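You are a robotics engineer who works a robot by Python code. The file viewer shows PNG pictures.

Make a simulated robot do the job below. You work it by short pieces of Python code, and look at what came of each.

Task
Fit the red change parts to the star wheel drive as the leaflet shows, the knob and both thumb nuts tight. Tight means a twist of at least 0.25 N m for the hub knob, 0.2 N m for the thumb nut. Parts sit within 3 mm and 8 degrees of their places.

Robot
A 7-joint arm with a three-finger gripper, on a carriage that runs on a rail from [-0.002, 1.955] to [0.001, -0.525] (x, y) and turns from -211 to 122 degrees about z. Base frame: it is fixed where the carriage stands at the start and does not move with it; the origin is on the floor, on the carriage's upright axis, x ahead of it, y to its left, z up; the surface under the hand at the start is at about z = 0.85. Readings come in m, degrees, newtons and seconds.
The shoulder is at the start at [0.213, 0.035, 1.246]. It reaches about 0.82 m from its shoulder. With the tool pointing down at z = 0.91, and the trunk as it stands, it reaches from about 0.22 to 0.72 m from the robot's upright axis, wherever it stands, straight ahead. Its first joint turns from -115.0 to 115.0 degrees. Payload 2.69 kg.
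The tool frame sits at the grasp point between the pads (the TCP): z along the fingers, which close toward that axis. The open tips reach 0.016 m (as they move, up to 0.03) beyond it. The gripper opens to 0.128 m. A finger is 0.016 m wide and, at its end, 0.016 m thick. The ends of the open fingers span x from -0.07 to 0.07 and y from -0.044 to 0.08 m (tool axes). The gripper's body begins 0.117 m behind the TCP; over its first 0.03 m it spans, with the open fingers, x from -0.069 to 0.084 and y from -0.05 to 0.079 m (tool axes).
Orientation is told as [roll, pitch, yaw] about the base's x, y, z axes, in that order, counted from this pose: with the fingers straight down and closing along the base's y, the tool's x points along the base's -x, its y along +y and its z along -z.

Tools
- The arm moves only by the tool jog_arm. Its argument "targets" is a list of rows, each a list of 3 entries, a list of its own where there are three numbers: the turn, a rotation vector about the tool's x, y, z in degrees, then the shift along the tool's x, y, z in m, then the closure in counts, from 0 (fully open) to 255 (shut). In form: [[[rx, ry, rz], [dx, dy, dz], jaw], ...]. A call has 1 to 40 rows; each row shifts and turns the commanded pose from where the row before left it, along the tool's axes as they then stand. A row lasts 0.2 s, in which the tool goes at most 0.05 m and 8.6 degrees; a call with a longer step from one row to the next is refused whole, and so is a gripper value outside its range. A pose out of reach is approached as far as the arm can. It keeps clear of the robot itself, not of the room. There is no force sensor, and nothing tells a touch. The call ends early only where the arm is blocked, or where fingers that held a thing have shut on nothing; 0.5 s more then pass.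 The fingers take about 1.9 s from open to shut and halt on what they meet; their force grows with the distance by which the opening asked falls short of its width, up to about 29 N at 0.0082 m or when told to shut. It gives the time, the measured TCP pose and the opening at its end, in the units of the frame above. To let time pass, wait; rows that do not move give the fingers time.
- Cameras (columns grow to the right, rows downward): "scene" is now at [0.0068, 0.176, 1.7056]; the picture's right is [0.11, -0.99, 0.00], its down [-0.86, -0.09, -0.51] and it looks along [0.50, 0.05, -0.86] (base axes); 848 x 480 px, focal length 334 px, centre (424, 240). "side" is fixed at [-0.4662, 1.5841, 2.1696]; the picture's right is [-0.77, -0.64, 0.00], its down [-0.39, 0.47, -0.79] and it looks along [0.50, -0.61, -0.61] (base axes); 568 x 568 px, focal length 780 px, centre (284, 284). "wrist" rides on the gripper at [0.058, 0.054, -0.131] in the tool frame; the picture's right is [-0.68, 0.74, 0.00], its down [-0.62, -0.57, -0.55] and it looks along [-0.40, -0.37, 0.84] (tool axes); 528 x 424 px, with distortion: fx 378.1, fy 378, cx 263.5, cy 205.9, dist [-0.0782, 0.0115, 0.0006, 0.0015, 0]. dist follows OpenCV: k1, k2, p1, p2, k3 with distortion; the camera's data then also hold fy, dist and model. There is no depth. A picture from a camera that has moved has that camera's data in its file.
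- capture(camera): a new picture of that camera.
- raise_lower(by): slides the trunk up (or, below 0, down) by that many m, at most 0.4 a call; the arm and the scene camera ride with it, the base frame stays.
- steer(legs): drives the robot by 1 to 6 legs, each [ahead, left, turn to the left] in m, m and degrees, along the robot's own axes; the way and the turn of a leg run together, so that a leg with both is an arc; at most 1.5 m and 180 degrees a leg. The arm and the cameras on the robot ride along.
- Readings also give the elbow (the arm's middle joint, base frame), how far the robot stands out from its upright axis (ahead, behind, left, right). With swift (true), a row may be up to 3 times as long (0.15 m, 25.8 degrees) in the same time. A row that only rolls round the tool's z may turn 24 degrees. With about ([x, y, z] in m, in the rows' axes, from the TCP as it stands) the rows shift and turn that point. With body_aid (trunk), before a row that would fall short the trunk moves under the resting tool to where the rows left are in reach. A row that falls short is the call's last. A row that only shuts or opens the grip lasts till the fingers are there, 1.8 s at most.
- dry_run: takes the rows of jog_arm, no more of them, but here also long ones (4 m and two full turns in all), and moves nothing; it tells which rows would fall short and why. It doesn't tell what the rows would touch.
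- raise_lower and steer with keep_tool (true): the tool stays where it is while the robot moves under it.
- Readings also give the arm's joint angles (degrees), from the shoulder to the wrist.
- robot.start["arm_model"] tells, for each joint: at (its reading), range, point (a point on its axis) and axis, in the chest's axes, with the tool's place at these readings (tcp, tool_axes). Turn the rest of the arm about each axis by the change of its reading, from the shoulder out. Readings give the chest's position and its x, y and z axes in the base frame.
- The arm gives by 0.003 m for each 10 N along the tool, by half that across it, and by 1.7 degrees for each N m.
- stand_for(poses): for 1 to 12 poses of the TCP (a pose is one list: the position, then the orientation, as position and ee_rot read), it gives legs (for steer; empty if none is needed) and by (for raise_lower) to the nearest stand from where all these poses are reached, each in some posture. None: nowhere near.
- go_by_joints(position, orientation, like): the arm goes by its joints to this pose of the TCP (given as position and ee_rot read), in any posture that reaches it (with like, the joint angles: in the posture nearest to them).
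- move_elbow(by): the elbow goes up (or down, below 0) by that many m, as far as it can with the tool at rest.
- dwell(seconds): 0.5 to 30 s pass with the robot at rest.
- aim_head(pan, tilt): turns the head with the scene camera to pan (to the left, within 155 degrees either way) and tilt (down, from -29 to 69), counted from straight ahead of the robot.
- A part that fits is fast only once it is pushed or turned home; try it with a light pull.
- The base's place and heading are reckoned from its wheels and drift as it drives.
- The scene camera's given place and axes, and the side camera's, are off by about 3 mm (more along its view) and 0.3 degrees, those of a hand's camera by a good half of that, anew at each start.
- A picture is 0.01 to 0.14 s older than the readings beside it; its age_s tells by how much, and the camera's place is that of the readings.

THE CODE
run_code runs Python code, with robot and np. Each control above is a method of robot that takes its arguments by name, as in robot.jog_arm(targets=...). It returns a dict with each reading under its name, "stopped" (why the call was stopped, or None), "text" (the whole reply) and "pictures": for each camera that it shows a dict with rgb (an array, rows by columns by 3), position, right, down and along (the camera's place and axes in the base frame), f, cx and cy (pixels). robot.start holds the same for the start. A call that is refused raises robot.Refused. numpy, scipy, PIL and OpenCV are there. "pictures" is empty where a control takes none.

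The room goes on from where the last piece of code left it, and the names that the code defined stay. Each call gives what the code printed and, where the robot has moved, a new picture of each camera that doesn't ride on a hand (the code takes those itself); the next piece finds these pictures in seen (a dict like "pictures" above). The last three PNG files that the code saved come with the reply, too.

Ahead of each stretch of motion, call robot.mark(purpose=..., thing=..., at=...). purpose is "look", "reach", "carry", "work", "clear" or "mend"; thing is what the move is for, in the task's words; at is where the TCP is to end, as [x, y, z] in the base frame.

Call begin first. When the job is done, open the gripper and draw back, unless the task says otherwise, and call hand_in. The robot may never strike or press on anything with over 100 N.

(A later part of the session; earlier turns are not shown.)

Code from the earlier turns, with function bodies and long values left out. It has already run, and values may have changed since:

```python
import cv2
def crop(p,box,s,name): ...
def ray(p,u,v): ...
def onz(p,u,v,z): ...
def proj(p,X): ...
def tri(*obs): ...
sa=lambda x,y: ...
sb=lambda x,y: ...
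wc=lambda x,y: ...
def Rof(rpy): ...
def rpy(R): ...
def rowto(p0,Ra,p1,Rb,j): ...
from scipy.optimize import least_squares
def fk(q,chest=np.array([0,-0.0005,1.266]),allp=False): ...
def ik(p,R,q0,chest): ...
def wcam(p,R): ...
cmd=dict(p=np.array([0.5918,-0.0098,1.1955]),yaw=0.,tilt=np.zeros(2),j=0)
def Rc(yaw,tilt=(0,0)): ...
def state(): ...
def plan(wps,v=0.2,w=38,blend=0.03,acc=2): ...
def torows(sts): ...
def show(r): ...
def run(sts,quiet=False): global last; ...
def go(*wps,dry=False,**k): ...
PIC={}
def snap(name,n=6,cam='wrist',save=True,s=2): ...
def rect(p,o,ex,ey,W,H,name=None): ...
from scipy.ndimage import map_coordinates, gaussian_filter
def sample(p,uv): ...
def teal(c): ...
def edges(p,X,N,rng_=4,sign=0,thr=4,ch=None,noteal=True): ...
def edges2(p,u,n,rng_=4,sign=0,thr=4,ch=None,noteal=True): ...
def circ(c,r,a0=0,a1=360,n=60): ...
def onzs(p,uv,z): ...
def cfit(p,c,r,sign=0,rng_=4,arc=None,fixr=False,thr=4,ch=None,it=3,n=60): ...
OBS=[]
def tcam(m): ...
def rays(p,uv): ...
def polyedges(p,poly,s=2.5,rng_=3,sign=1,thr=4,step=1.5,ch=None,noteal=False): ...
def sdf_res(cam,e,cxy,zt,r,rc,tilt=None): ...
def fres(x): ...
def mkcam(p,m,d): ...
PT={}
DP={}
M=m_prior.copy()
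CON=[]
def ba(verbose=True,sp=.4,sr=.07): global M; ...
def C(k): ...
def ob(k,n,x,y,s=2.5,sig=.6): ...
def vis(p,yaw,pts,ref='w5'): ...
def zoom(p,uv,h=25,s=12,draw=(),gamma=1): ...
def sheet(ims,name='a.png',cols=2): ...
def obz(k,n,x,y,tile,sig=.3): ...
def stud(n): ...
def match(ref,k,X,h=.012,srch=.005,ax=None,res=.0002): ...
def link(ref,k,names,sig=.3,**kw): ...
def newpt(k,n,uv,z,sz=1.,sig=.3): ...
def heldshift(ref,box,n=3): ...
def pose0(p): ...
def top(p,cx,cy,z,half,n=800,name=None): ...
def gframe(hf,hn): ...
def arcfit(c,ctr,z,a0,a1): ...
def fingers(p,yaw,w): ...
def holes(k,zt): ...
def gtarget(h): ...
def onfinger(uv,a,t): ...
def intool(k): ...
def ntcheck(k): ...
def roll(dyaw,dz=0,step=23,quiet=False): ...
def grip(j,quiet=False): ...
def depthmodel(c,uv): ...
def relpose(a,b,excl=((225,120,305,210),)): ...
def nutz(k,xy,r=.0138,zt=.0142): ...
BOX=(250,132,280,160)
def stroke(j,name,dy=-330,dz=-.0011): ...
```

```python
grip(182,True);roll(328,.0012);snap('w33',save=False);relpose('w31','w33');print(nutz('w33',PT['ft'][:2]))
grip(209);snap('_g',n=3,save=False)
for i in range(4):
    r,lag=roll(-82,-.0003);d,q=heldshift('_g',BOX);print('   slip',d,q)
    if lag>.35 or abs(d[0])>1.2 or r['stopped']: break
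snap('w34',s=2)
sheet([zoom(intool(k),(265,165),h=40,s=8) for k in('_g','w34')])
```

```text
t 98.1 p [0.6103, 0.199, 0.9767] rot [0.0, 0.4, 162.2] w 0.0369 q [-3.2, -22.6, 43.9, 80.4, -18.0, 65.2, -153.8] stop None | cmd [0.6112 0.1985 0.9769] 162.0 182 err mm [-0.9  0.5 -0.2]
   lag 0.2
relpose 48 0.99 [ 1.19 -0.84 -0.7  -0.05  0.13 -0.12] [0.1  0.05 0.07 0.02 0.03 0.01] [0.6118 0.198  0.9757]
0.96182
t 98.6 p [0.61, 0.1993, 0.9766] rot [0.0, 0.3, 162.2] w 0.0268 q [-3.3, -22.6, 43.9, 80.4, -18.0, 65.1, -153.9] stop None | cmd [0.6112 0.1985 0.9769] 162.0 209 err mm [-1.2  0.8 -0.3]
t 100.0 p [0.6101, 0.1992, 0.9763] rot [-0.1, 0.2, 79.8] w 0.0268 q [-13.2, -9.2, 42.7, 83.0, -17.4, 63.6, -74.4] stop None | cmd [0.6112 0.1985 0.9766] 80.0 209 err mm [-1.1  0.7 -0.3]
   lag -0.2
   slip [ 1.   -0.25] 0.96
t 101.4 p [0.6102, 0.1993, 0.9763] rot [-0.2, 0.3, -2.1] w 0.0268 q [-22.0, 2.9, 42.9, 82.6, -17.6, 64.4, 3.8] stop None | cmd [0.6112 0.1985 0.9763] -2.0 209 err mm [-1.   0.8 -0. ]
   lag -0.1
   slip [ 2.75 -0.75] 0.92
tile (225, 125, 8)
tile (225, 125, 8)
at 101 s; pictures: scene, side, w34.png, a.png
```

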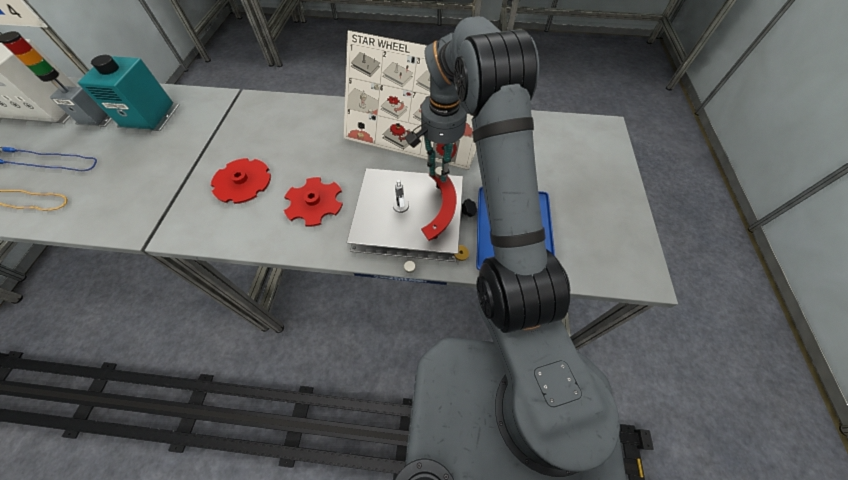

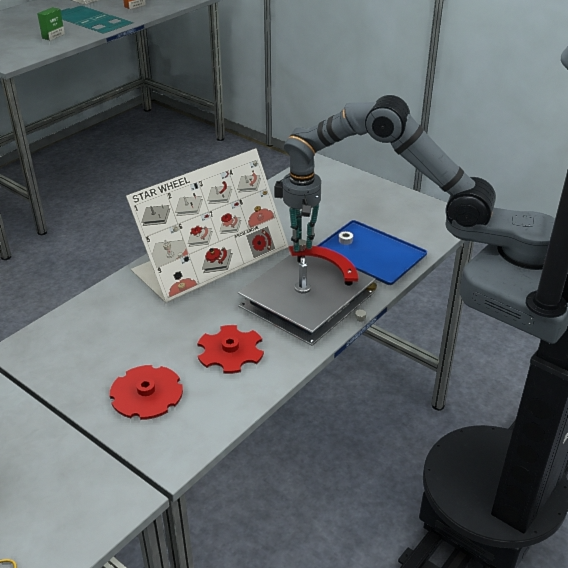

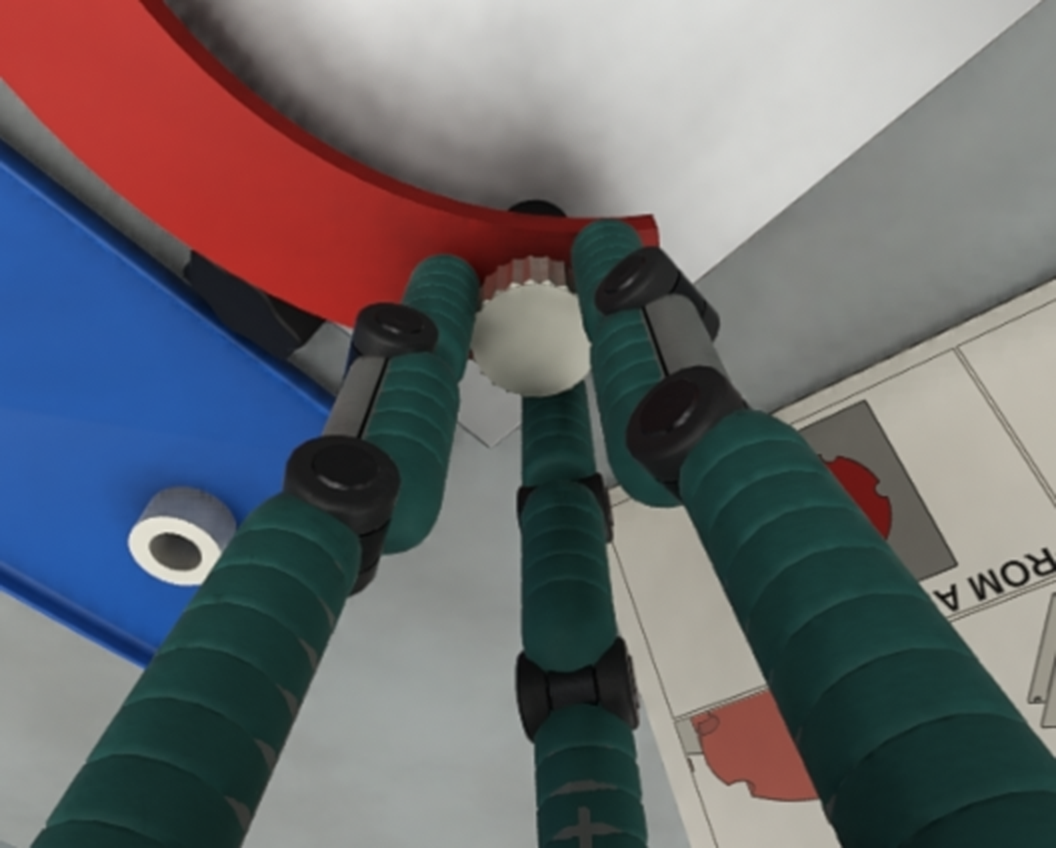

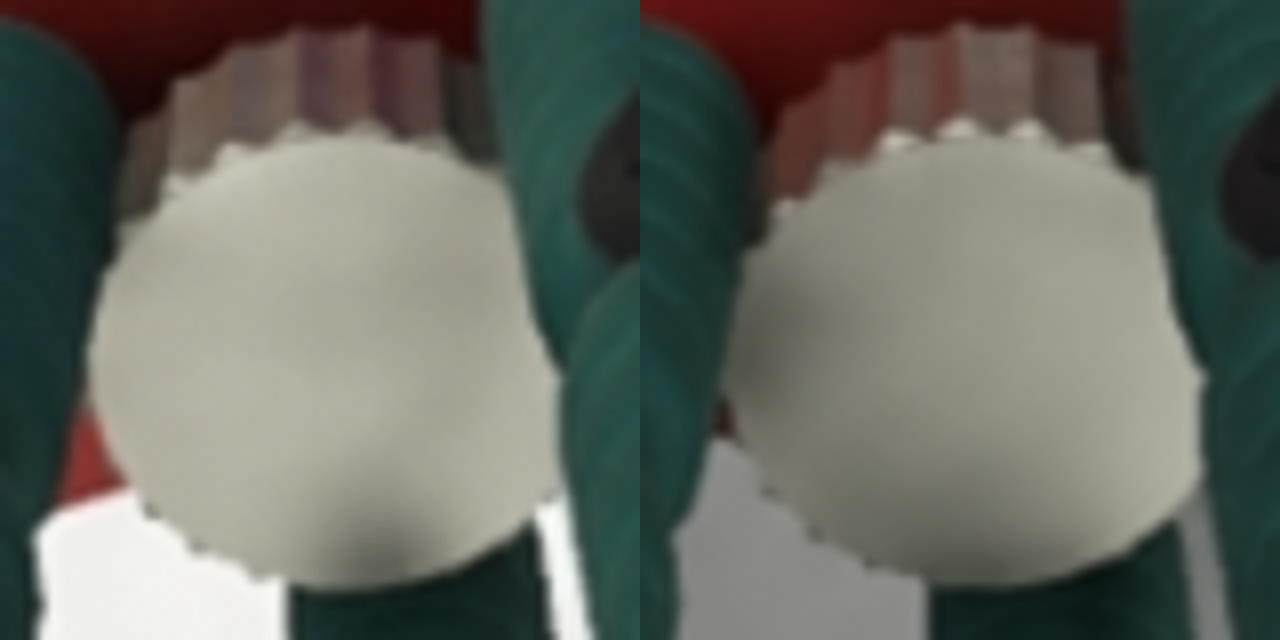

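```python
def knurl(k):
    t=intool(k);zt=.0142
    e=np.r_[edges(t,circ([-.0005,-.0005,zt],.0138,165,300,40),circ([-.0005,-.0005,zt],.0148,165,300,40),5,0,5,noteal=False)]
    X=onzs(t,e,zt);f=least_squares(lambda x:(np.linalg.norm(X[:,:2]-x,axis=1)-.0138)*1000,[0,0],loss='cauchy',f_scale=.15,x_scale=1e-3)
    a=np.linspace(13,73,120,endpoint=False);best=0
    for R in np.arange(.0132,.015,.0001):
        v=sample(t,proj(t,np.c_[f.x[0]+R*np.cos(np.radians(a)),f.x[1]+R*np.sin(np.radians(a)),0*a+zt]))[:,1];v=v-np.polyval(np.polyfit(a,v,2),a)
        z=(v*np.exp(1j*np.radians(a)*24)).mean()
        if abs(z)>abs(best): best=z
    return round(np.degrees(np.angle(best))/24,2),round(abs(best),1),(f.x*1000).round(2)
print(knurl('_g'),knurl('w34'))
robot.mark(purpose='work',thing='tighten the first thumb nut',at=[0.611,0.1985,0.976])
grip(255);snap('t0',save=False);relpose('w34','t0');print(knurl('t0'),rpy(C('t0')['R'])[2]-cmd['yaw'])
prev='t0'
for i in range(1,3):
    r,lag=roll(-6);k='t%d'%i;snap(k,save=False);print(knurl(k),rpy(C(k)['R'])[2]-cmd['yaw'])
sheet([zoom(intool(k),(265,165),h=40,s=6) for k in('t0','t1','t2')],cols=3)
```

```text
(np.float64(1.72), np.float64(15.5), array([-0.57, -0.32])) (np.float64(-7.48), np.float64(22.3), array([-0.34, -0.38]))
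t 101.9 p [0.6101, 0.1993, 0.9763] rot [-0.2, 0.1, -2.4] w 0.0261 q [-22.2, 3.1, 42.6, 83.2, -17.5, 63.7, 4.4] stop None | cmd [0.6112 0.1985 0.9763] -2.0 255 err mm [-1.1  0.8 -0. ]
relpose 27 0.59 [ 0.15  0.06  0.37 -0.05  0.13 -0.22] [0.06 0.06 0.11 0.03 0.04 0.02] [0.6105 0.1991 0.9764]
(np.float64(7.13), np.float64(22.8), array([-0.37, -0.35])) -0.634870522742665
t 102.5 p [0.61, 0.1993, 0.9763] rot [-0.2, 0.2, -7.7] w 0.0261 q [-22.7, 3.9, 42.8, 82.8, -17.6, 64.2, 9.2] stop None | cmd [0.6112 0.1985 0.9763] -8.0 255 err mm [-1.2  0.8 -0. ]
   lag 0.3
(np.float64(6.71), np.float64(22.4), array([-0.43, -0.48])) 0.29609421477770415
t 103.1 p [0.6101, 0.1994, 0.9762] rot [-0.2, -0.1, -13.9] w 0.0261 q [-23.5, 4.9, 42.7, 83.0, -17.5, 63.8, 15.3] stop None | cmd [0.6112 0.1985 0.9763] -14.0 255 err mm [-1.1  0.9 -0.1]
   lag 0.1
(np.float64(2.64), np.float64(20.6), array([-0.42, -0.57])) 0.0982883361608824
tile (225, 125, 6)
tile (225, 125, 6)
tile (225, 125, 6)
at 103 s; pictures: scene, side, a.png
```

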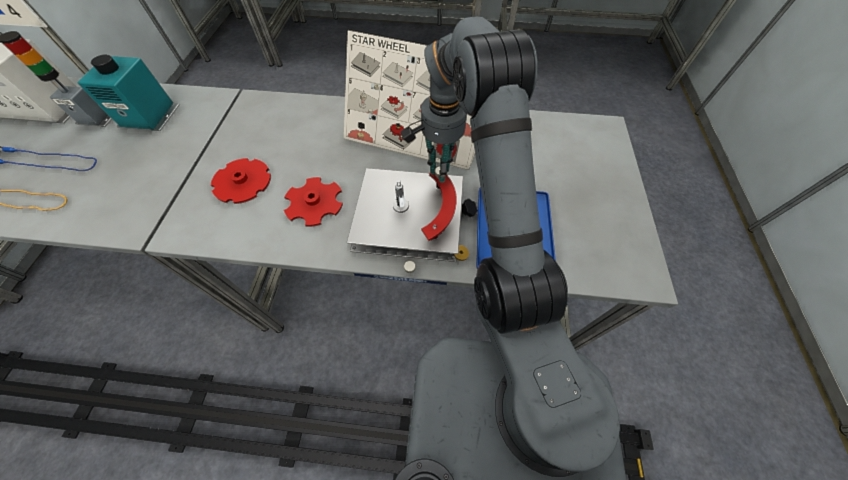

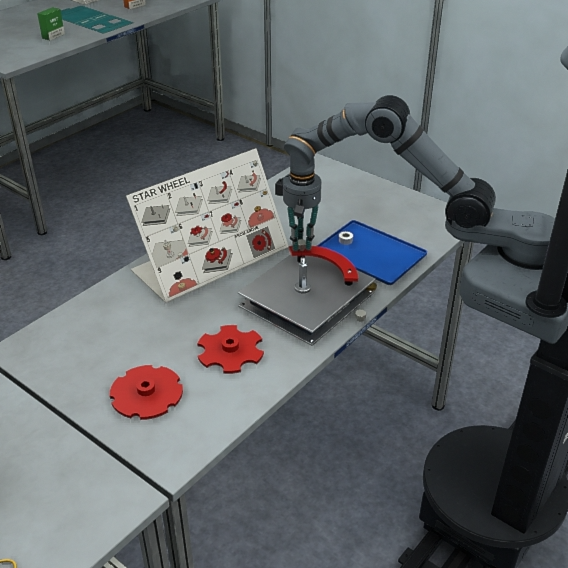

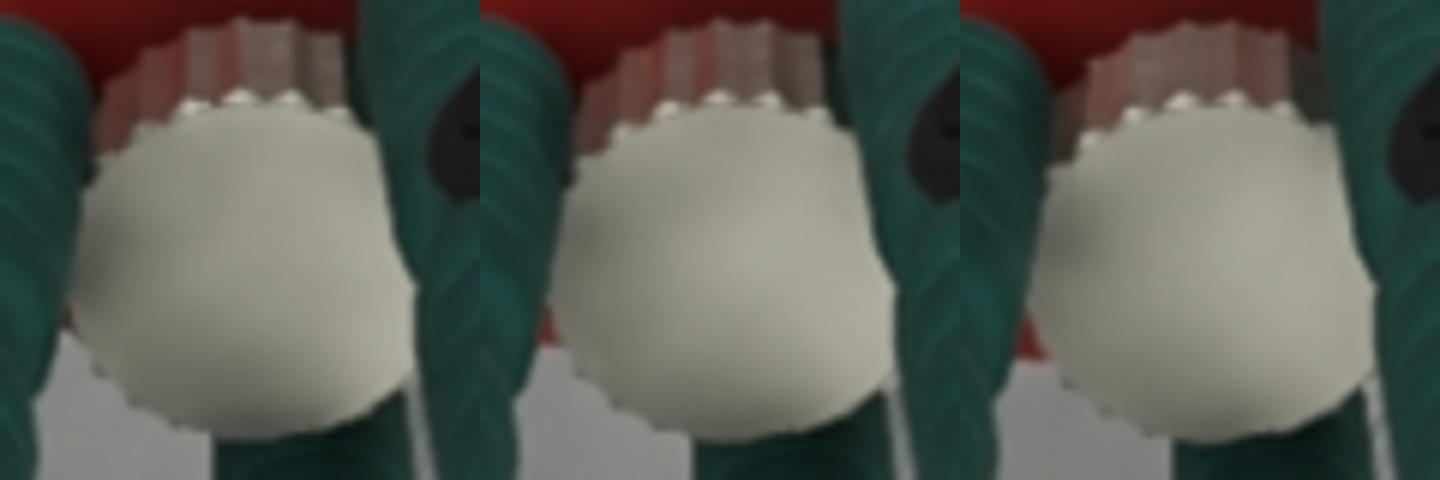

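```python
def fmask(k):
    im=PIC[k]['rgb'].astype(float);m=cv2.morphologyEx(teal(im).astype(np.uint8),cv2.MORPH_OPEN,np.ones((3,3)))
    return cv2.dilate(m,cv2.getStructuringElement(cv2.MORPH_ELLIPSE,(51,51)))>0
def dense(a,b,excl=((222,118,308,212),),dm=None,setd=True,verbose=True,only=None):
    ca=C(a);ma=fmask(a);mb=fmask(b)
    for x in excl: ma[x[1]:x[3],x[0]:x[2]]=True;mb[x[1]:x[3],x[0]:x[2]]=True
    d=np.zeros(6)
    for sg in(2.,.9):
        A,B=[np.log(PIC[k]['rgb'].astype(float)+25) for k in(a,b)]
        A,B=[gaussian_filter(I,(sg,sg,0))-gaussian_filter(I,(sg*3,sg*3,0)) for I in(A,B)]
        g=np.sqrt((np.gradient(A,axis=0)**2+np.gradient(A,axis=1)**2).sum(2));g[ma]=0;g[:6]=0;g[-6:]=0;g[:,:6]=0;g[:,-6:]=0
        v,u=np.nonzero(g>.03/sg);i=np.random.RandomState(0).permutation(len(u))[:4000];u,v=u[i],v[i]
        X=(dm or depthmodel)(ca,np.c_[u,v].astype(float));ok=~np.isnan(X[:,0])
        if only is not None: ok&=only(X)
        X,u,v=X[ok],u[ok],v[ok];q=proj(mkcam(PIC[b],M,d),X);ok=(q[:,0]>6)&(q[:,0]<521)&(q[:,1]>6)&(q[:,1]<417)
        ok[ok]=~mb[q[ok,1].astype(int),q[ok,0].astype(int)];X,u,v=X[ok],u[ok],v[ok]
        def res(d):
            q=proj(mkcam(PIC[b],M,d),X);return np.r_[(np.stack([map_coordinates(B[...,c],[q[:,1],q[:,0]],order=1) for c in range(3)],1)-A[v,u]).ravel()/.015,d/[1,1,1,.15,.15,.15]*5]
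        f=least_squares(res,d,loss='cauchy',diff_step=None,jac='3-point',x_scale=[1,1,1,.2,.2,.2]);d=f.x
    if setd: DP[b]=d
    c=mkcam(PIC[b],M,d)
    if verbose: print('dense',a,b,len(X),np.median(np.abs(f.fun)).round(2),d.round(2),c['T'],rpy(c['R']).round(2),'lag',round((rpy(c['R'])[2]-PIC[b]['cmd'][3]+180)%360-180,2))
    return c
for k in('w24','t0','t1','t2'): dense('w34',k)
dense('t1','t2');print(rpy(C('w34')['R']))
for k in('w27','w28','w30','w32'): dense('w25',k)
for k in('w26','w29','w31','w33'): dense('w23',k)
```

```text
dense w34 w24 3618 0.89 [-0.63  0.82  1.14 -0.1   0.14 -0.12] [0.6104 0.1992 0.9806] [-0.11 -0.1  -0.14] lag -0.14
dense w34 t0 3926 0.46 [ 0.16  0.07  0.28 -0.05  0.12 -0.22] [0.6105 0.1991 0.9763] [-0.29  0.14 -2.64] lag -0.64
dense w34 t1 3005 0.65 [ 0.29 -0.23  0.   -0.03  0.01 -0.06] [0.6105 0.199  0.9762] [-0.33  0.23 -7.76] lag 0.24
dense w34 t2 2538 0.88 [-0.12 -0.48  0.36  0.05  0.09 -0.03] [0.6104 0.199  0.9762] [ -0.23   0.08 -13.93] lag 0.07
dense t1 t2 3203 0.68 [-0.03 -0.47  0.29  0.01  0.08 -0.01] [0.6105 0.199  0.9761] [ -0.26   0.07 -13.91] lag 0.09
[-0.1993  0.3021 -2.1035]
dense w25 w27 3820 0.63 [0.41 1.01 0.19 0.06 0.01 0.18] [0.6111 0.1992 0.9763] [  -0.12   -0.06 -170.22] lag -0.22
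dense w25 w28 3233 0.8 [-0.17  0.41 -0.8  -0.06  0.   -0.13] [0.6126 0.199  0.9762] [  -0.1    -0.03 -170.17] lag -0.17
dense w25 w30 3366 0.92 [ 0.24  1.34  0.43 -0.06 -0.02 -0.01] [0.6112 0.1994 0.9746] [  -0.17   -0.11 -174.28] lag -0.28
dense w25 w32 3197 1.0 [ 0.35  0.86 -0.14  0.02  0.03  0.  ] [0.611  0.1991 0.9742] [  -0.11    0.06 -166.17] lag -0.17
dense w23 w26 3129 0.52 [ 0.93 -0.74 -0.34  0.03  0.02 -0.03] [0.6114 0.1982 0.9774] [ -0.07   0.03 160.1 ] lag 0.1
dense w23 w29 3030 0.63 [ 0.13  0.38 -0.84  0.01  0.05  0.06] [0.6115 0.1981 0.9755] [ -0.05   0.06 162.04] lag 0.04
dense w23 w31 3008 0.63 [ 0.34 -0.05 -0.73  0.06 -0.05  0.14] [0.6115 0.1983 0.9753] [ -0.22   0.15 162.29] lag 0.29
dense w23 w33 3015 0.73 [ 0.86 -0.95 -0.95  0.02  0.03 -0.11] [0.6115 0.1979 0.9755] [ -0.03   0.28 162.04] lag 0.04
at 103 s; pictures: none, as the robot has not moved
```

```python
prev='t2'
for i in range(3,7):
    r,lag=roll(-6,quiet=True);k='t%d'%i;snap(k,n=4,save=False);print(k,lag,r['gripper_width'],knurl(k));dense(prev,k);prev=k
```

```text
t3 0.30000000000001137 0.0261 (np.float64(-0.14), np.float64(21.7), array([-0.24, -0.65]))
dense t2 t3 3317 0.68 [ 0.2  -0.66  0.03  0.02 -0.01  0.14] [0.6106 0.1988 0.9762] [ -0.29   0.17 -19.64] lag 0.36
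t4 0.5999999999999943 0.0261 (np.float64(-6.14), np.float64(19.4), array([-0.34, -0.39]))
dense t3 t4 3447 0.66 [-0.54 -0.42  0.27  0.1  -0.02 -0.08] [0.6103 0.1986 0.9762] [ -0.19   0.03 -25.56] lag 0.44
t5 0.19999999999998863 0.0261 (np.float64(3.09), np.float64(20.4), array([-0.42, -0.49]))
dense t4 t5 3290 0.62 [-0.49 -0.42  0.42  0.1  -0.16  0.12] [0.6101 0.1986 0.9761] [  0.    -0.14 -31.64] lag 0.36
t6 0.8000000000000114 0.0261 (np.float64(-2.42), np.float64(23.2), array([-0.33, -0.58]))
dense t5 t6 3380 0.56 [-0.63 -0.53 -0.16  0.07 -0.19  0.07] [0.6101 0.1986 0.9761] [ -0.02  -0.15 -37.2 ] lag 0.8
at 105 s; pictures: scene, side
```

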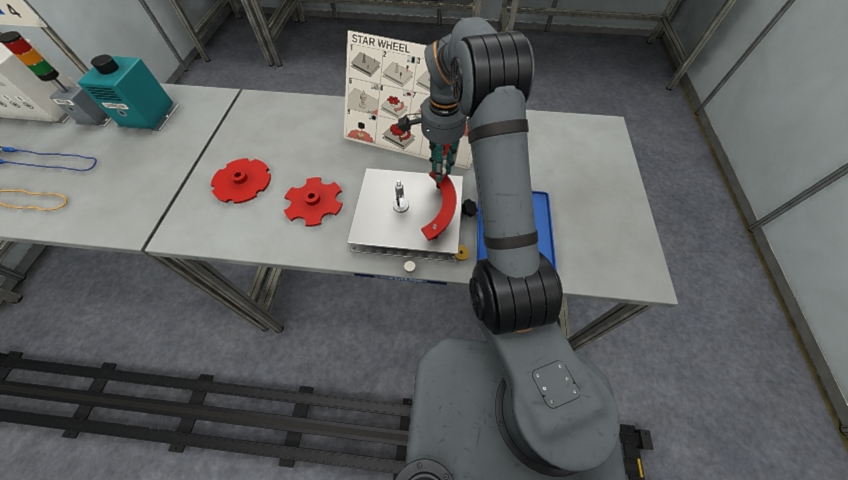

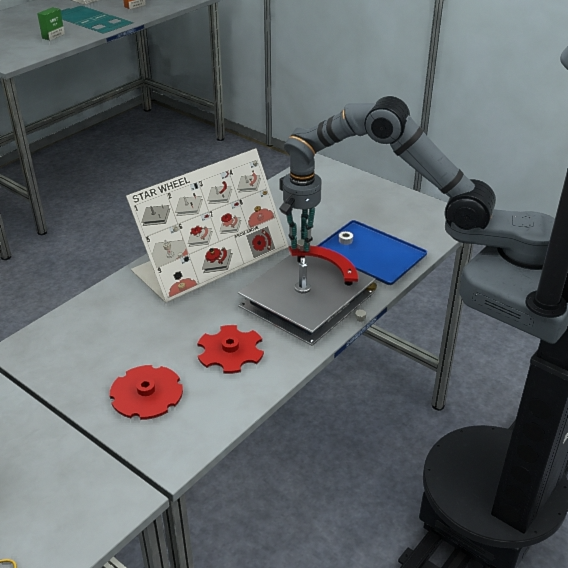

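```python
robot.mark(purpose='clear',thing='first thumb nut',at=[0.611,0.1985,1.02])
grip(178);snap('t7',save=False);dense('t6','t7');print(knurl('t7'))
wp=[dict(z=1.025,b=.022),dict(p=[0.46,0.205,1.025],yaw=45,b=.06),dict(p=[0.369,0.2522,1.015],yaw=90,b=.025),dict(z=0.945)]
go(*wp,dict(z=.886),dry=True)
go(*wp,dict(z=.886),dict(z=1.02),dict(p=[.449,.1984,1.02],yaw=180),dict(z=.976),dry=True)
c=C('w25');print('c4',onz(c,1180/2.5-.5,716/2.5-.5,.9))
c=C('w8');print([onz(c,u/2-.5,v/2-.5,.9) for u,v in((545,8),(700,195),(935,492))])
```

```text
t 105.6 p [0.6106, 0.199, 0.9764] rot [-0.1, -0.2, -38.2] w 0.0384 q [-26.4, 9.0, 42.8, 82.7, -17.6, 64.1, 38.5] stop None | cmd [0.6112 0.1985 0.9763] -38.0 178 err mm [-0.6  0.5  0.1]
dense t6 t7 3399 0.46 [-0.67 -0.64  0.53  0.1  -0.17 -0.02] [0.6105 0.1982 0.9762] [  0.02  -0.18 -38.26] lag -0.26
(np.float64(-3.47), np.float64(24.6), array([ 0.31, -0.49]))
23 every row is in reach
37 every row is in reach
c4 [0.4061 0.1369 0.9   ]
[array([0.4058, 0.1542, 0.9   ]), array([0.4057, 0.2064, 0.9   ]), array([0.4054, 0.3258, 0.9   ])]
at 106 s; pictures: scene, side
```

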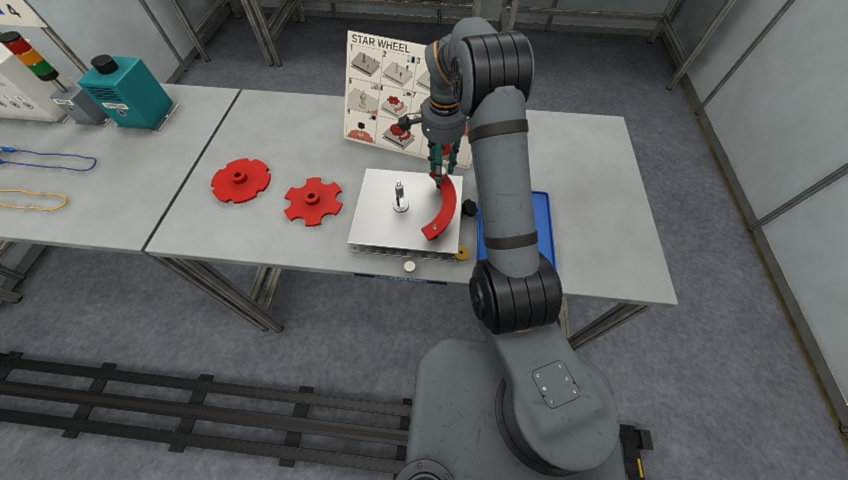

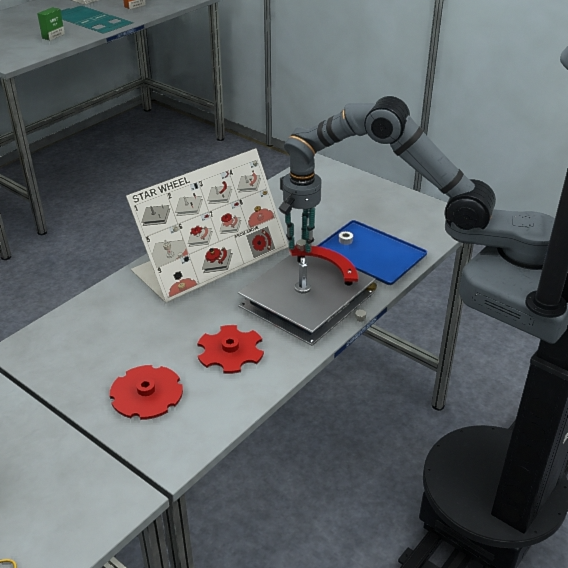

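```python
robot.mark(purpose='reach',thing='second thumb nut',at=[0.370,0.2522,0.886])
r=go(*wp,w=42)
snap('w35',s=2.5);c=C('w35')
f=cfit(c,PT['nutB'],.014,-1);print(f['c'],f['r'],c['T'])
```

```text
t 110.0 p [0.3692, 0.252, 0.9439] rot [0.0, 0.0, 89.9] w 0.0384 q [-28.1, -18.1, 20.9, 139.1, -5.9, 23.2, -49.6] stop None | cmd [0.369  0.2522 0.945 ] 90.0 178 err mm [ 0.2 -0.2 -1.1]
[0.3698 0.2513 0.8727] 0.013675033893934669 [0.3694 0.2521 0.9441]
at 110 s; pictures: scene, side, w35.png
```

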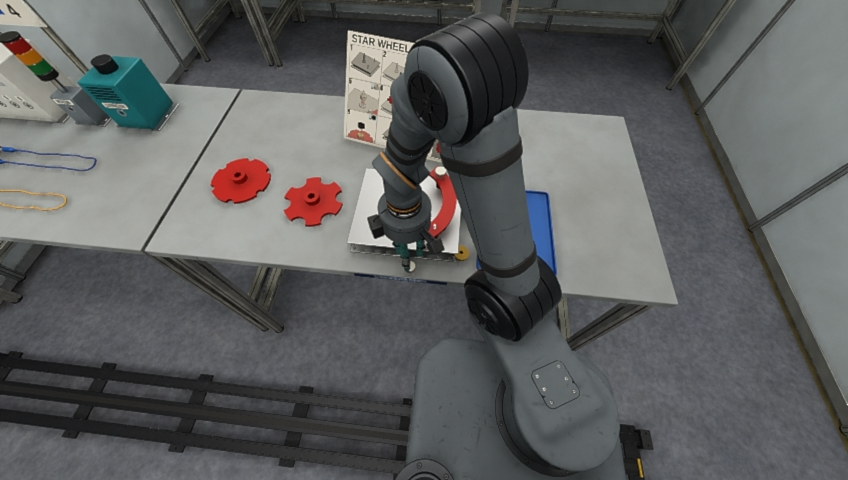

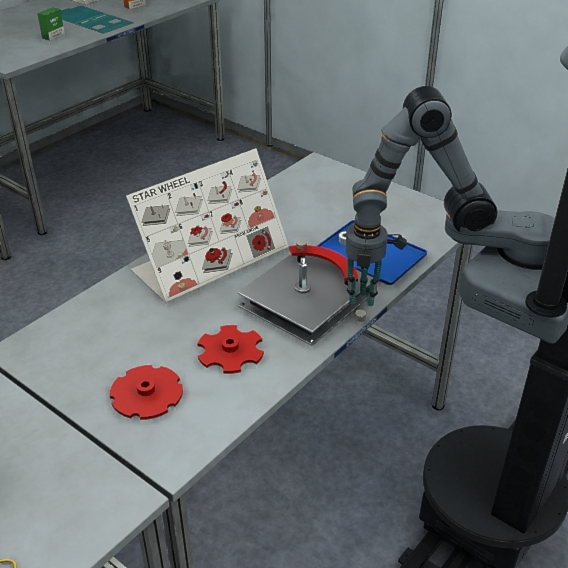

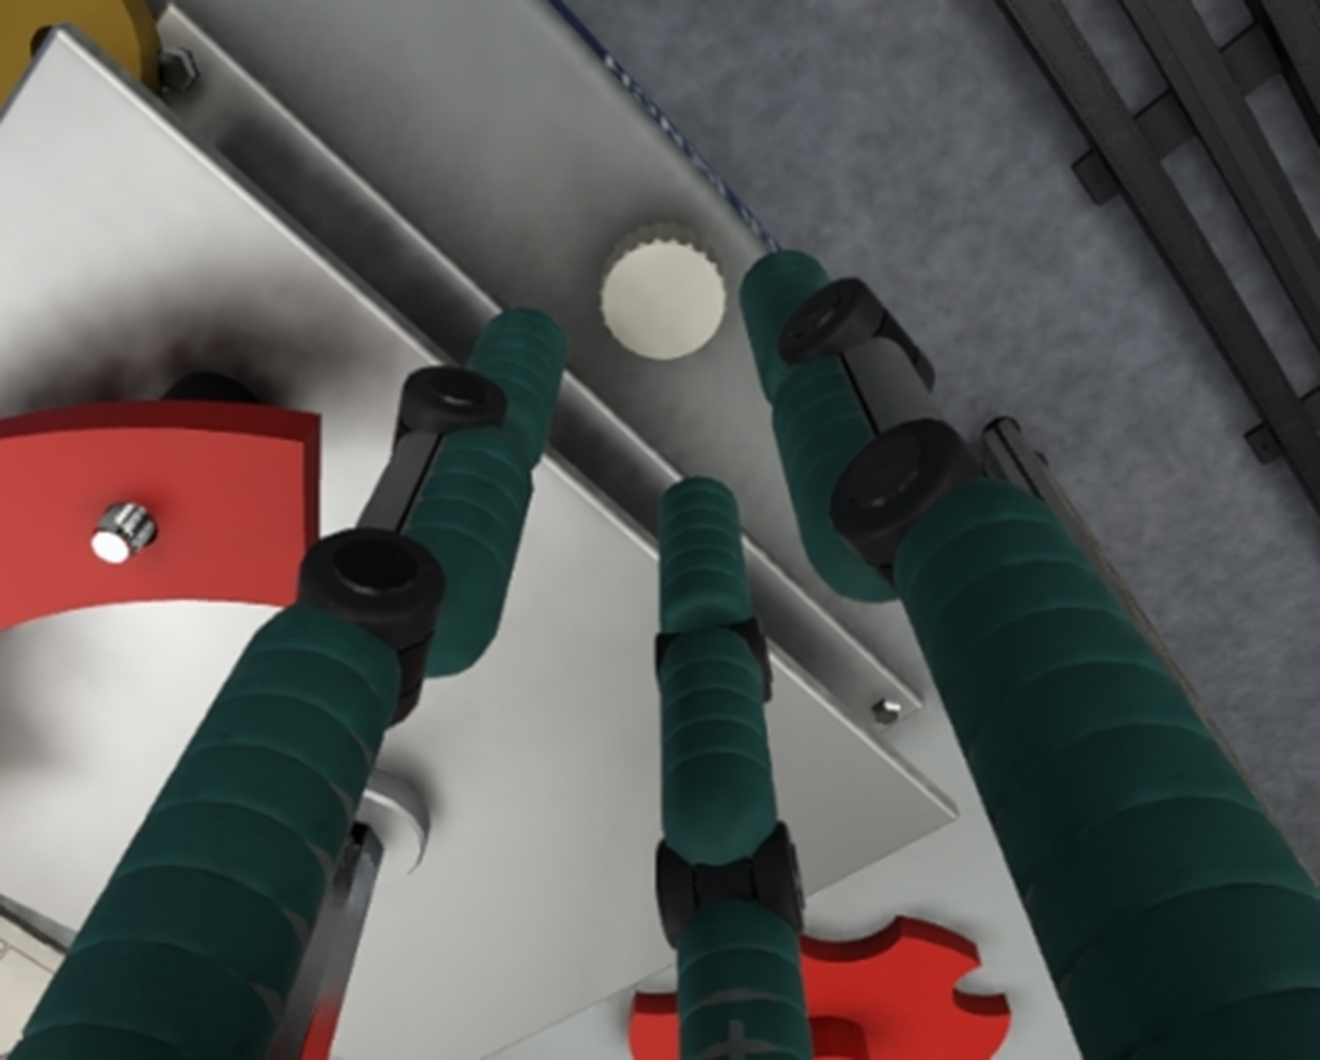

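```python
OBS.append(('w35','nutB',f['uv'],.2));f=cfit(c,PT['nt'],.003,-1,rng_=3);print(f['c'],f['r']);OBS.append(('w35','nt',f['uv'],.3))
r=go(dict(p=[0.3693,0.2516,0.925]),dict(z=0.8868),v=.09)
r=grip(220);snap('w36',s=1.5)
if 0.024<r['gripper_width']<0.03:
    robot.mark(purpose='carry',thing='second thumb nut onto the near stud',at=[0.4488,0.1984,0.98])
    r=go(dict(z=0.96,b=.01),dict(p=[0.375,0.248,1.022],yaw=115,b=.03),dict(p=[0.4488,0.1984,1.022],yaw=180),w=42);print(r["joints allow a turn about the tool's z of"])
    snap('w37',s=2.5)
    c=C('w37');sheet([zoom(c,(267,120),draw=stud('nt')[:1])],cols=1);print(c['T'],knurl('w36'),knurl('w37'),knurl('w21'))
```

```text
[0.4484 0.1979 0.9466] 0.003143721507698789
t 111.7 p [0.3707, 0.2515, 0.8861] rot [0.0, 0.0, 89.9] w 0.0384 q [-27.9, -18.4, 33.8, 140.4, -1.6, 6.7, -45.4] stop None | cmd [0.3693 0.2516 0.8868] 90.0 178 err mm [ 1.4 -0.1 -0.7]
t 112.4 p [0.3707, 0.2515, 0.8861] rot [0.0, 0.0, 89.9] w 0.0265 q [-27.8, -18.4, 33.8, 140.4, -1.5, 6.7, -45.4] stop None | cmd [0.3693 0.2516 0.8868] 90.0 220 err mm [ 1.4 -0.1 -0.7]
t 115.8 p [0.4493, 0.1974, 1.0217] rot [-0.1, 0.0, -179.9] w 0.0265 q [-4.7, -33.8, 15.1, 120.4, -13.6, 51.8, -155.2] stop None | cmd [0.4488 0.1984 1.022 ] 180.0 220 err mm [ 0.5 -1.  -0.3]
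[350.0, -20.0]
tile (242, 95, 12)
[0.449  0.1976 1.0221] (np.float64(5.83), np.float64(18.9), array([-0.09, -0.2 ])) (np.float64(4.85), np.float64(18.5), array([-0.16, -0.19])) (np.float64(-4.54), np.float64(11.9), array([-0.4, -0.6]))
at 116 s; pictures: scene, side, w36.png, w37.png, a.png
```

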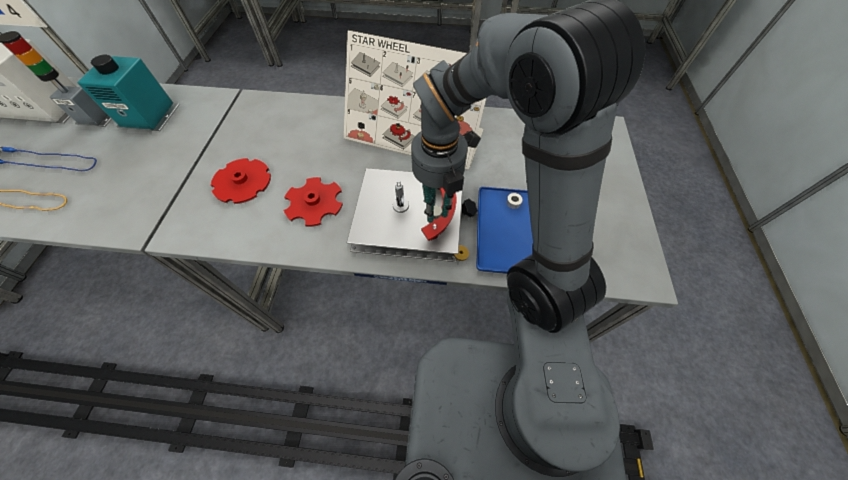

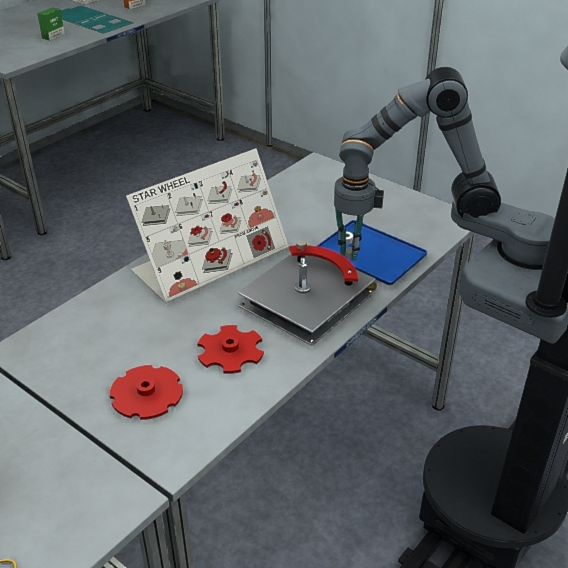

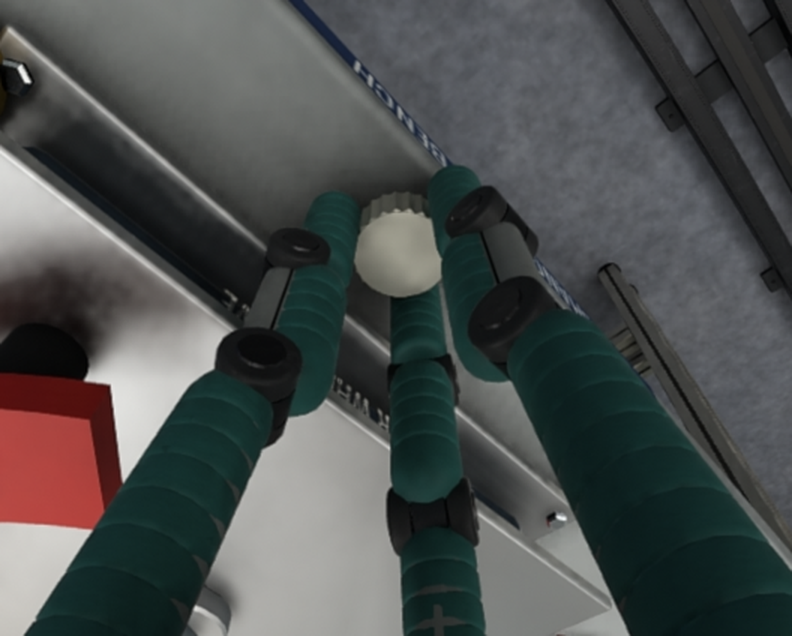

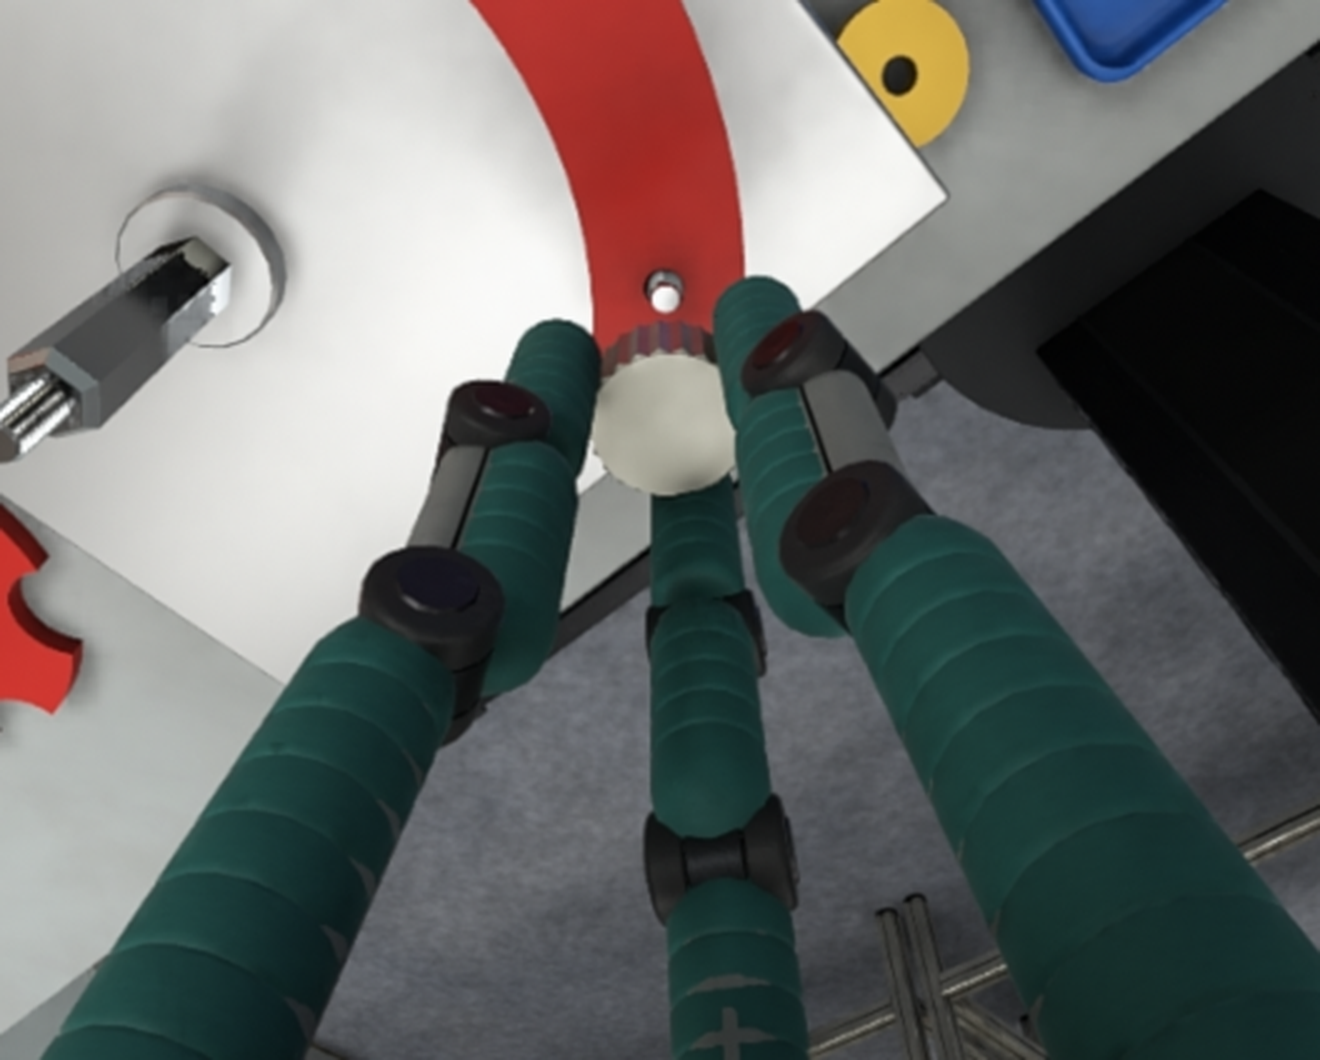

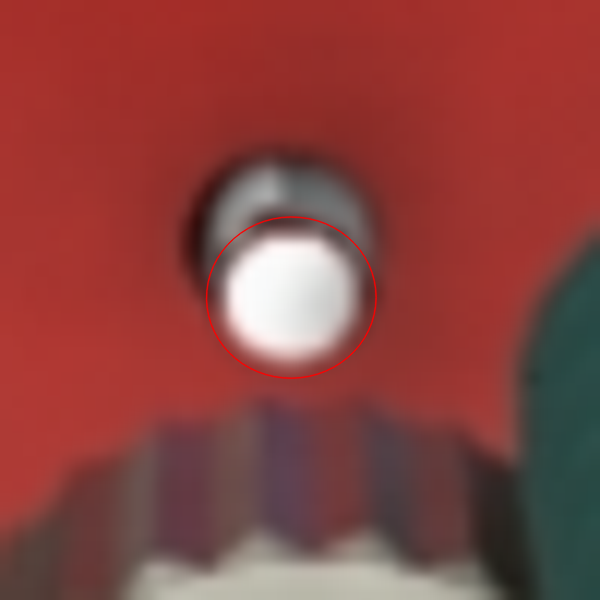

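```python
obz('w37','nt',290,298,(242,95,12))
r=go(dict(p=[0.4487,0.1988,0.9875]),v=.06)
snap('w38',save=False);T=dense('w37','w38')['T'];e=(T-PT['nt'])[:2];print(T,e*1000)
if np.linalg.norm(e)<.0015:
    dz=(cmd['p'][2]-T[2])*.5
    r=go(dict(p=np.r_[cmd['p'][:2]-e*.6,0.984+dz],b=.001),dict(z=0.9787+dz),v=.02)
    snap('w39',s=2);T=dense('w38','w39')['T'];print(heldshift('w38',BOX),nutz('w39',PT['nt'][:2]))
    if T[2]<.9818:
        robot.mark(purpose='work',thing='screw down the second thumb nut',at=[0.4488,0.1984,0.976])
        print(robot.dry_run(targets=[[[0,0,336],[0,0,.001],220]])['text'])
```

```text
t 117.1 p [0.45, 0.1999, 0.9863] rot [0.0, 0.0, 179.8] w 0.0265 q [-4.4, -34.5, 20.1, 123.4, -11.0, 42.4, -152.0] stop None | cmd [0.4487 0.1988 0.9875] 180.0 220 err mm [ 1.3  1.1 -1.2]
dense w37 w38 2149 1.23 [ 0.41 -1.02 -0.05  0.24  0.78  0.18] [0.4502 0.1988 0.9864] [  -0.23   -0.73 -179.96] lag 0.04
[0.4502 0.1988 0.9864] [1.3998 0.4649]
t 118.3 p [0.4487, 0.1992, 0.9825] rot [0.0, 0.1, 179.8] w 0.0265 q [-4.3, -34.6, 20.9, 123.9, -10.7, 40.8, -151.5] stop None | cmd [0.4479 0.1985 0.9793] 180.0 220 err mm [0.8 0.7 3.2]
dense w38 w39 2819 0.64 [ 1.53 -1.03 -0.81  0.24  0.87  0.15] [0.4502 0.1977 0.9811] [  -0.24   -0.74 -179.97] lag 0.03
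(array([0., 0.]), 1.0) 0.96553
every row is in reach
at 118 s; pictures: scene, side, w39.png
```

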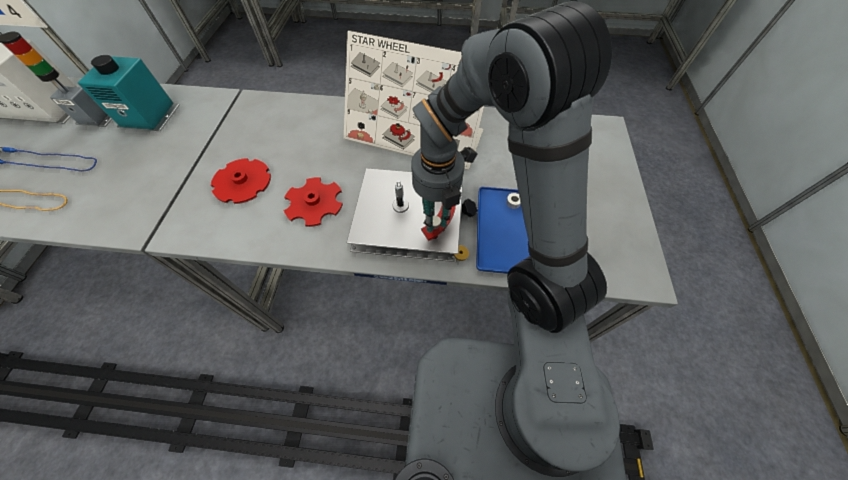

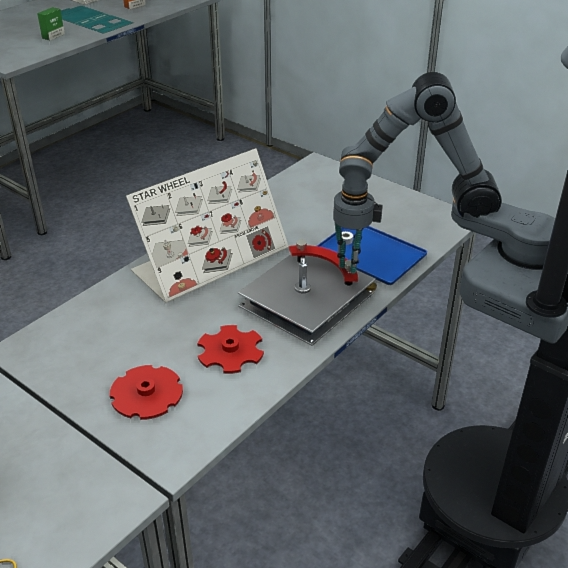

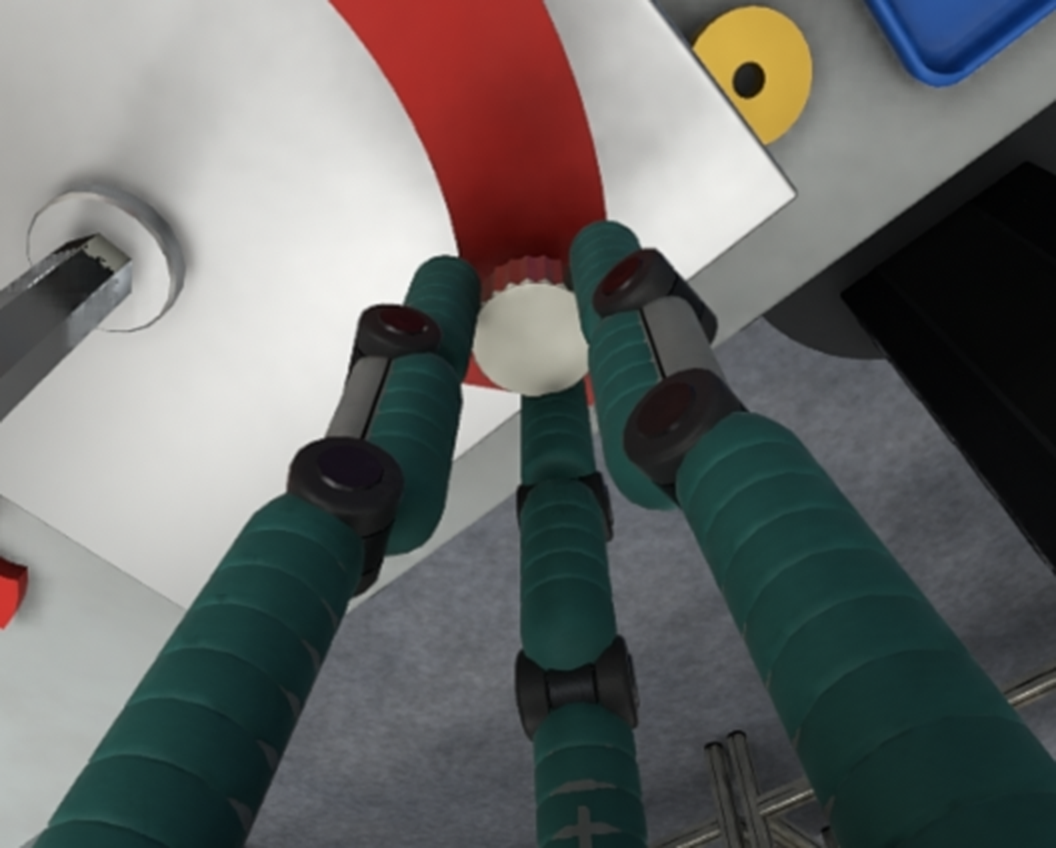

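```python
for k in('w38','w39'): DP.pop(k)
X,_=tri((C('w37'),899/2.5-.5,75/2.5-.5),(C('w21'),1270/2.5-.5,263/2.5-.5),(C('w25'),1142/2.5-.5,577/2.5-.5));print(X,_)
for k in('w21','w25','w32','w37','w38','w39'):
    f=cfit(C(k),X,.0055,1,rng_=3,ch=(1,0,0));g=cfit(C(k),X,.022,-1,rng_=3,ch=(.7,0,-.7));print(k,f['c'],f['r'],f['rms'],g['c'],g['r'],len(g['e']));OBS.append((k,'washer',f['uv'],.2))
ob('w37','c4',947,197,sig=.4);ob('w25','c4',1179,715);PT['c4']=np.array([.4058,.1368,.9]);CON.append(lambda Q:(Q['c4'][2]-Q['c3'][2])/.3)
link('w37','w38',['c4'],h=.006);link('w37','w39',['c4'],h=.006)
# flange of the shaft: far/top edge
for k in('w37','w38','w39'):
    f=cfit(C(k),[.53,.2957,.905],.022,0,rng_=3,thr=3,fixr=False);print(k,'flange',f['c'],f['r'],len(f['e']),f['rms'])
newpt('w37','hexb',(228/2.5-.5,267/2.5-.5),.905,2);link('w37','w38',['hexb'],h=.008);link('w37','w39',['hexb'],h=.008)
ba(False);print(M,PT['washer'],PT['c4'],PT['nt'])
for k in('w37','w38','w39'): print(k,DP[k].round(2),C(k)['T'],rpy(C(k)['R']).round(2))
print(nutz('w39',PT['nt'][:2]))
c=C('w37');sheet([zoom(c,(80,110),h=40,s=8,draw=[circ([.53,.2957,.905],.022),circ([.53,.2957,.9],.022)]),zoom(c,(35,155),h=40,s=8)])
```

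```text
[0.4296 0.1251 0.8609] [array([-0.2,  0.4]), array([-0.3,  0.5]), array([ 0.8, -0.5])]
w21 [0.4291 0.1251 0.8609] 0.005189377662666849 0.3337153614944856 [0.4289 0.1238 0.8609] 0.021547554966122057 18
w25 [0.4287 0.1257 0.8609] 0.005071501074777367 0.4065975141897688 [0.4298 0.1252 0.8609] 0.020694184533524146 11
w32 [0.4287 0.1262 0.8609] 0.005355362091899579 0.294871152750746 [0.4304 0.1275 0.8609] 0.021747361644237434 13
w37 [0.4294 0.1248 0.8609] 0.00524353902048011 0.18013896792370052 [0.4295 0.126  0.8609] 0.02109913675127224 27
w38 [0.4301 0.1253 0.8609] 0.005238792022016111 0.20162632982850695 [0.4304 0.1267 0.8609] 0.021238933437853262 28
w39 [0.4288 0.1253 0.8609] 0.005250681464338864 0.21529169775086712 [0.4294 0.1266 0.8609] 0.021394576182253756 33
c4 (0.99, array([0.8, 0.7, 0. ]))
c4 (1.0, array([-0.6,  0.7,  0. ]))
w37 flange [0.5303 0.2973 0.905 ] 0.021098497207910384 27 0.2375816386403857
w38 flange [0.5308 0.297  0.905 ] 0.0217326981634471 25 0.3497325757481035
w39 flange [0.5298 0.2971 0.905 ] 0.02196576729467919 23 0.3607805562381855
hexb (0.95, array([1. , 0.5, 0. ]))
hexb (0.88, array([0.1, 1.6, 0. ]))
[-0.5984 -2.8465  2.505   0.2036 -0.3768  0.0167] [0.4295 0.1251 0.8615] [0.4064 0.1362 0.8993] [0.4488 0.1985 0.9466]
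w37 [ 0.02  0.18  0.14  0.05 -0.01 -0.03] [0.449  0.1978 1.0222] [  -0.16    0.   -179.99]
w38 [-0.68 -0.17  0.24 -0.01  0.02  0.03] [0.4491 0.1997 0.9867] [  0.01   0.03 179.89]
w39 [ 0.21 -0.24 -0.75 -0.02 -0.   -0.01] [0.4488 0.1985 0.9812] [  0.02   0.13 179.87]
0.96719
tile (40, 70, 8)
tile (-5, 115, 8)
at 118 s; pictures: a.png
```

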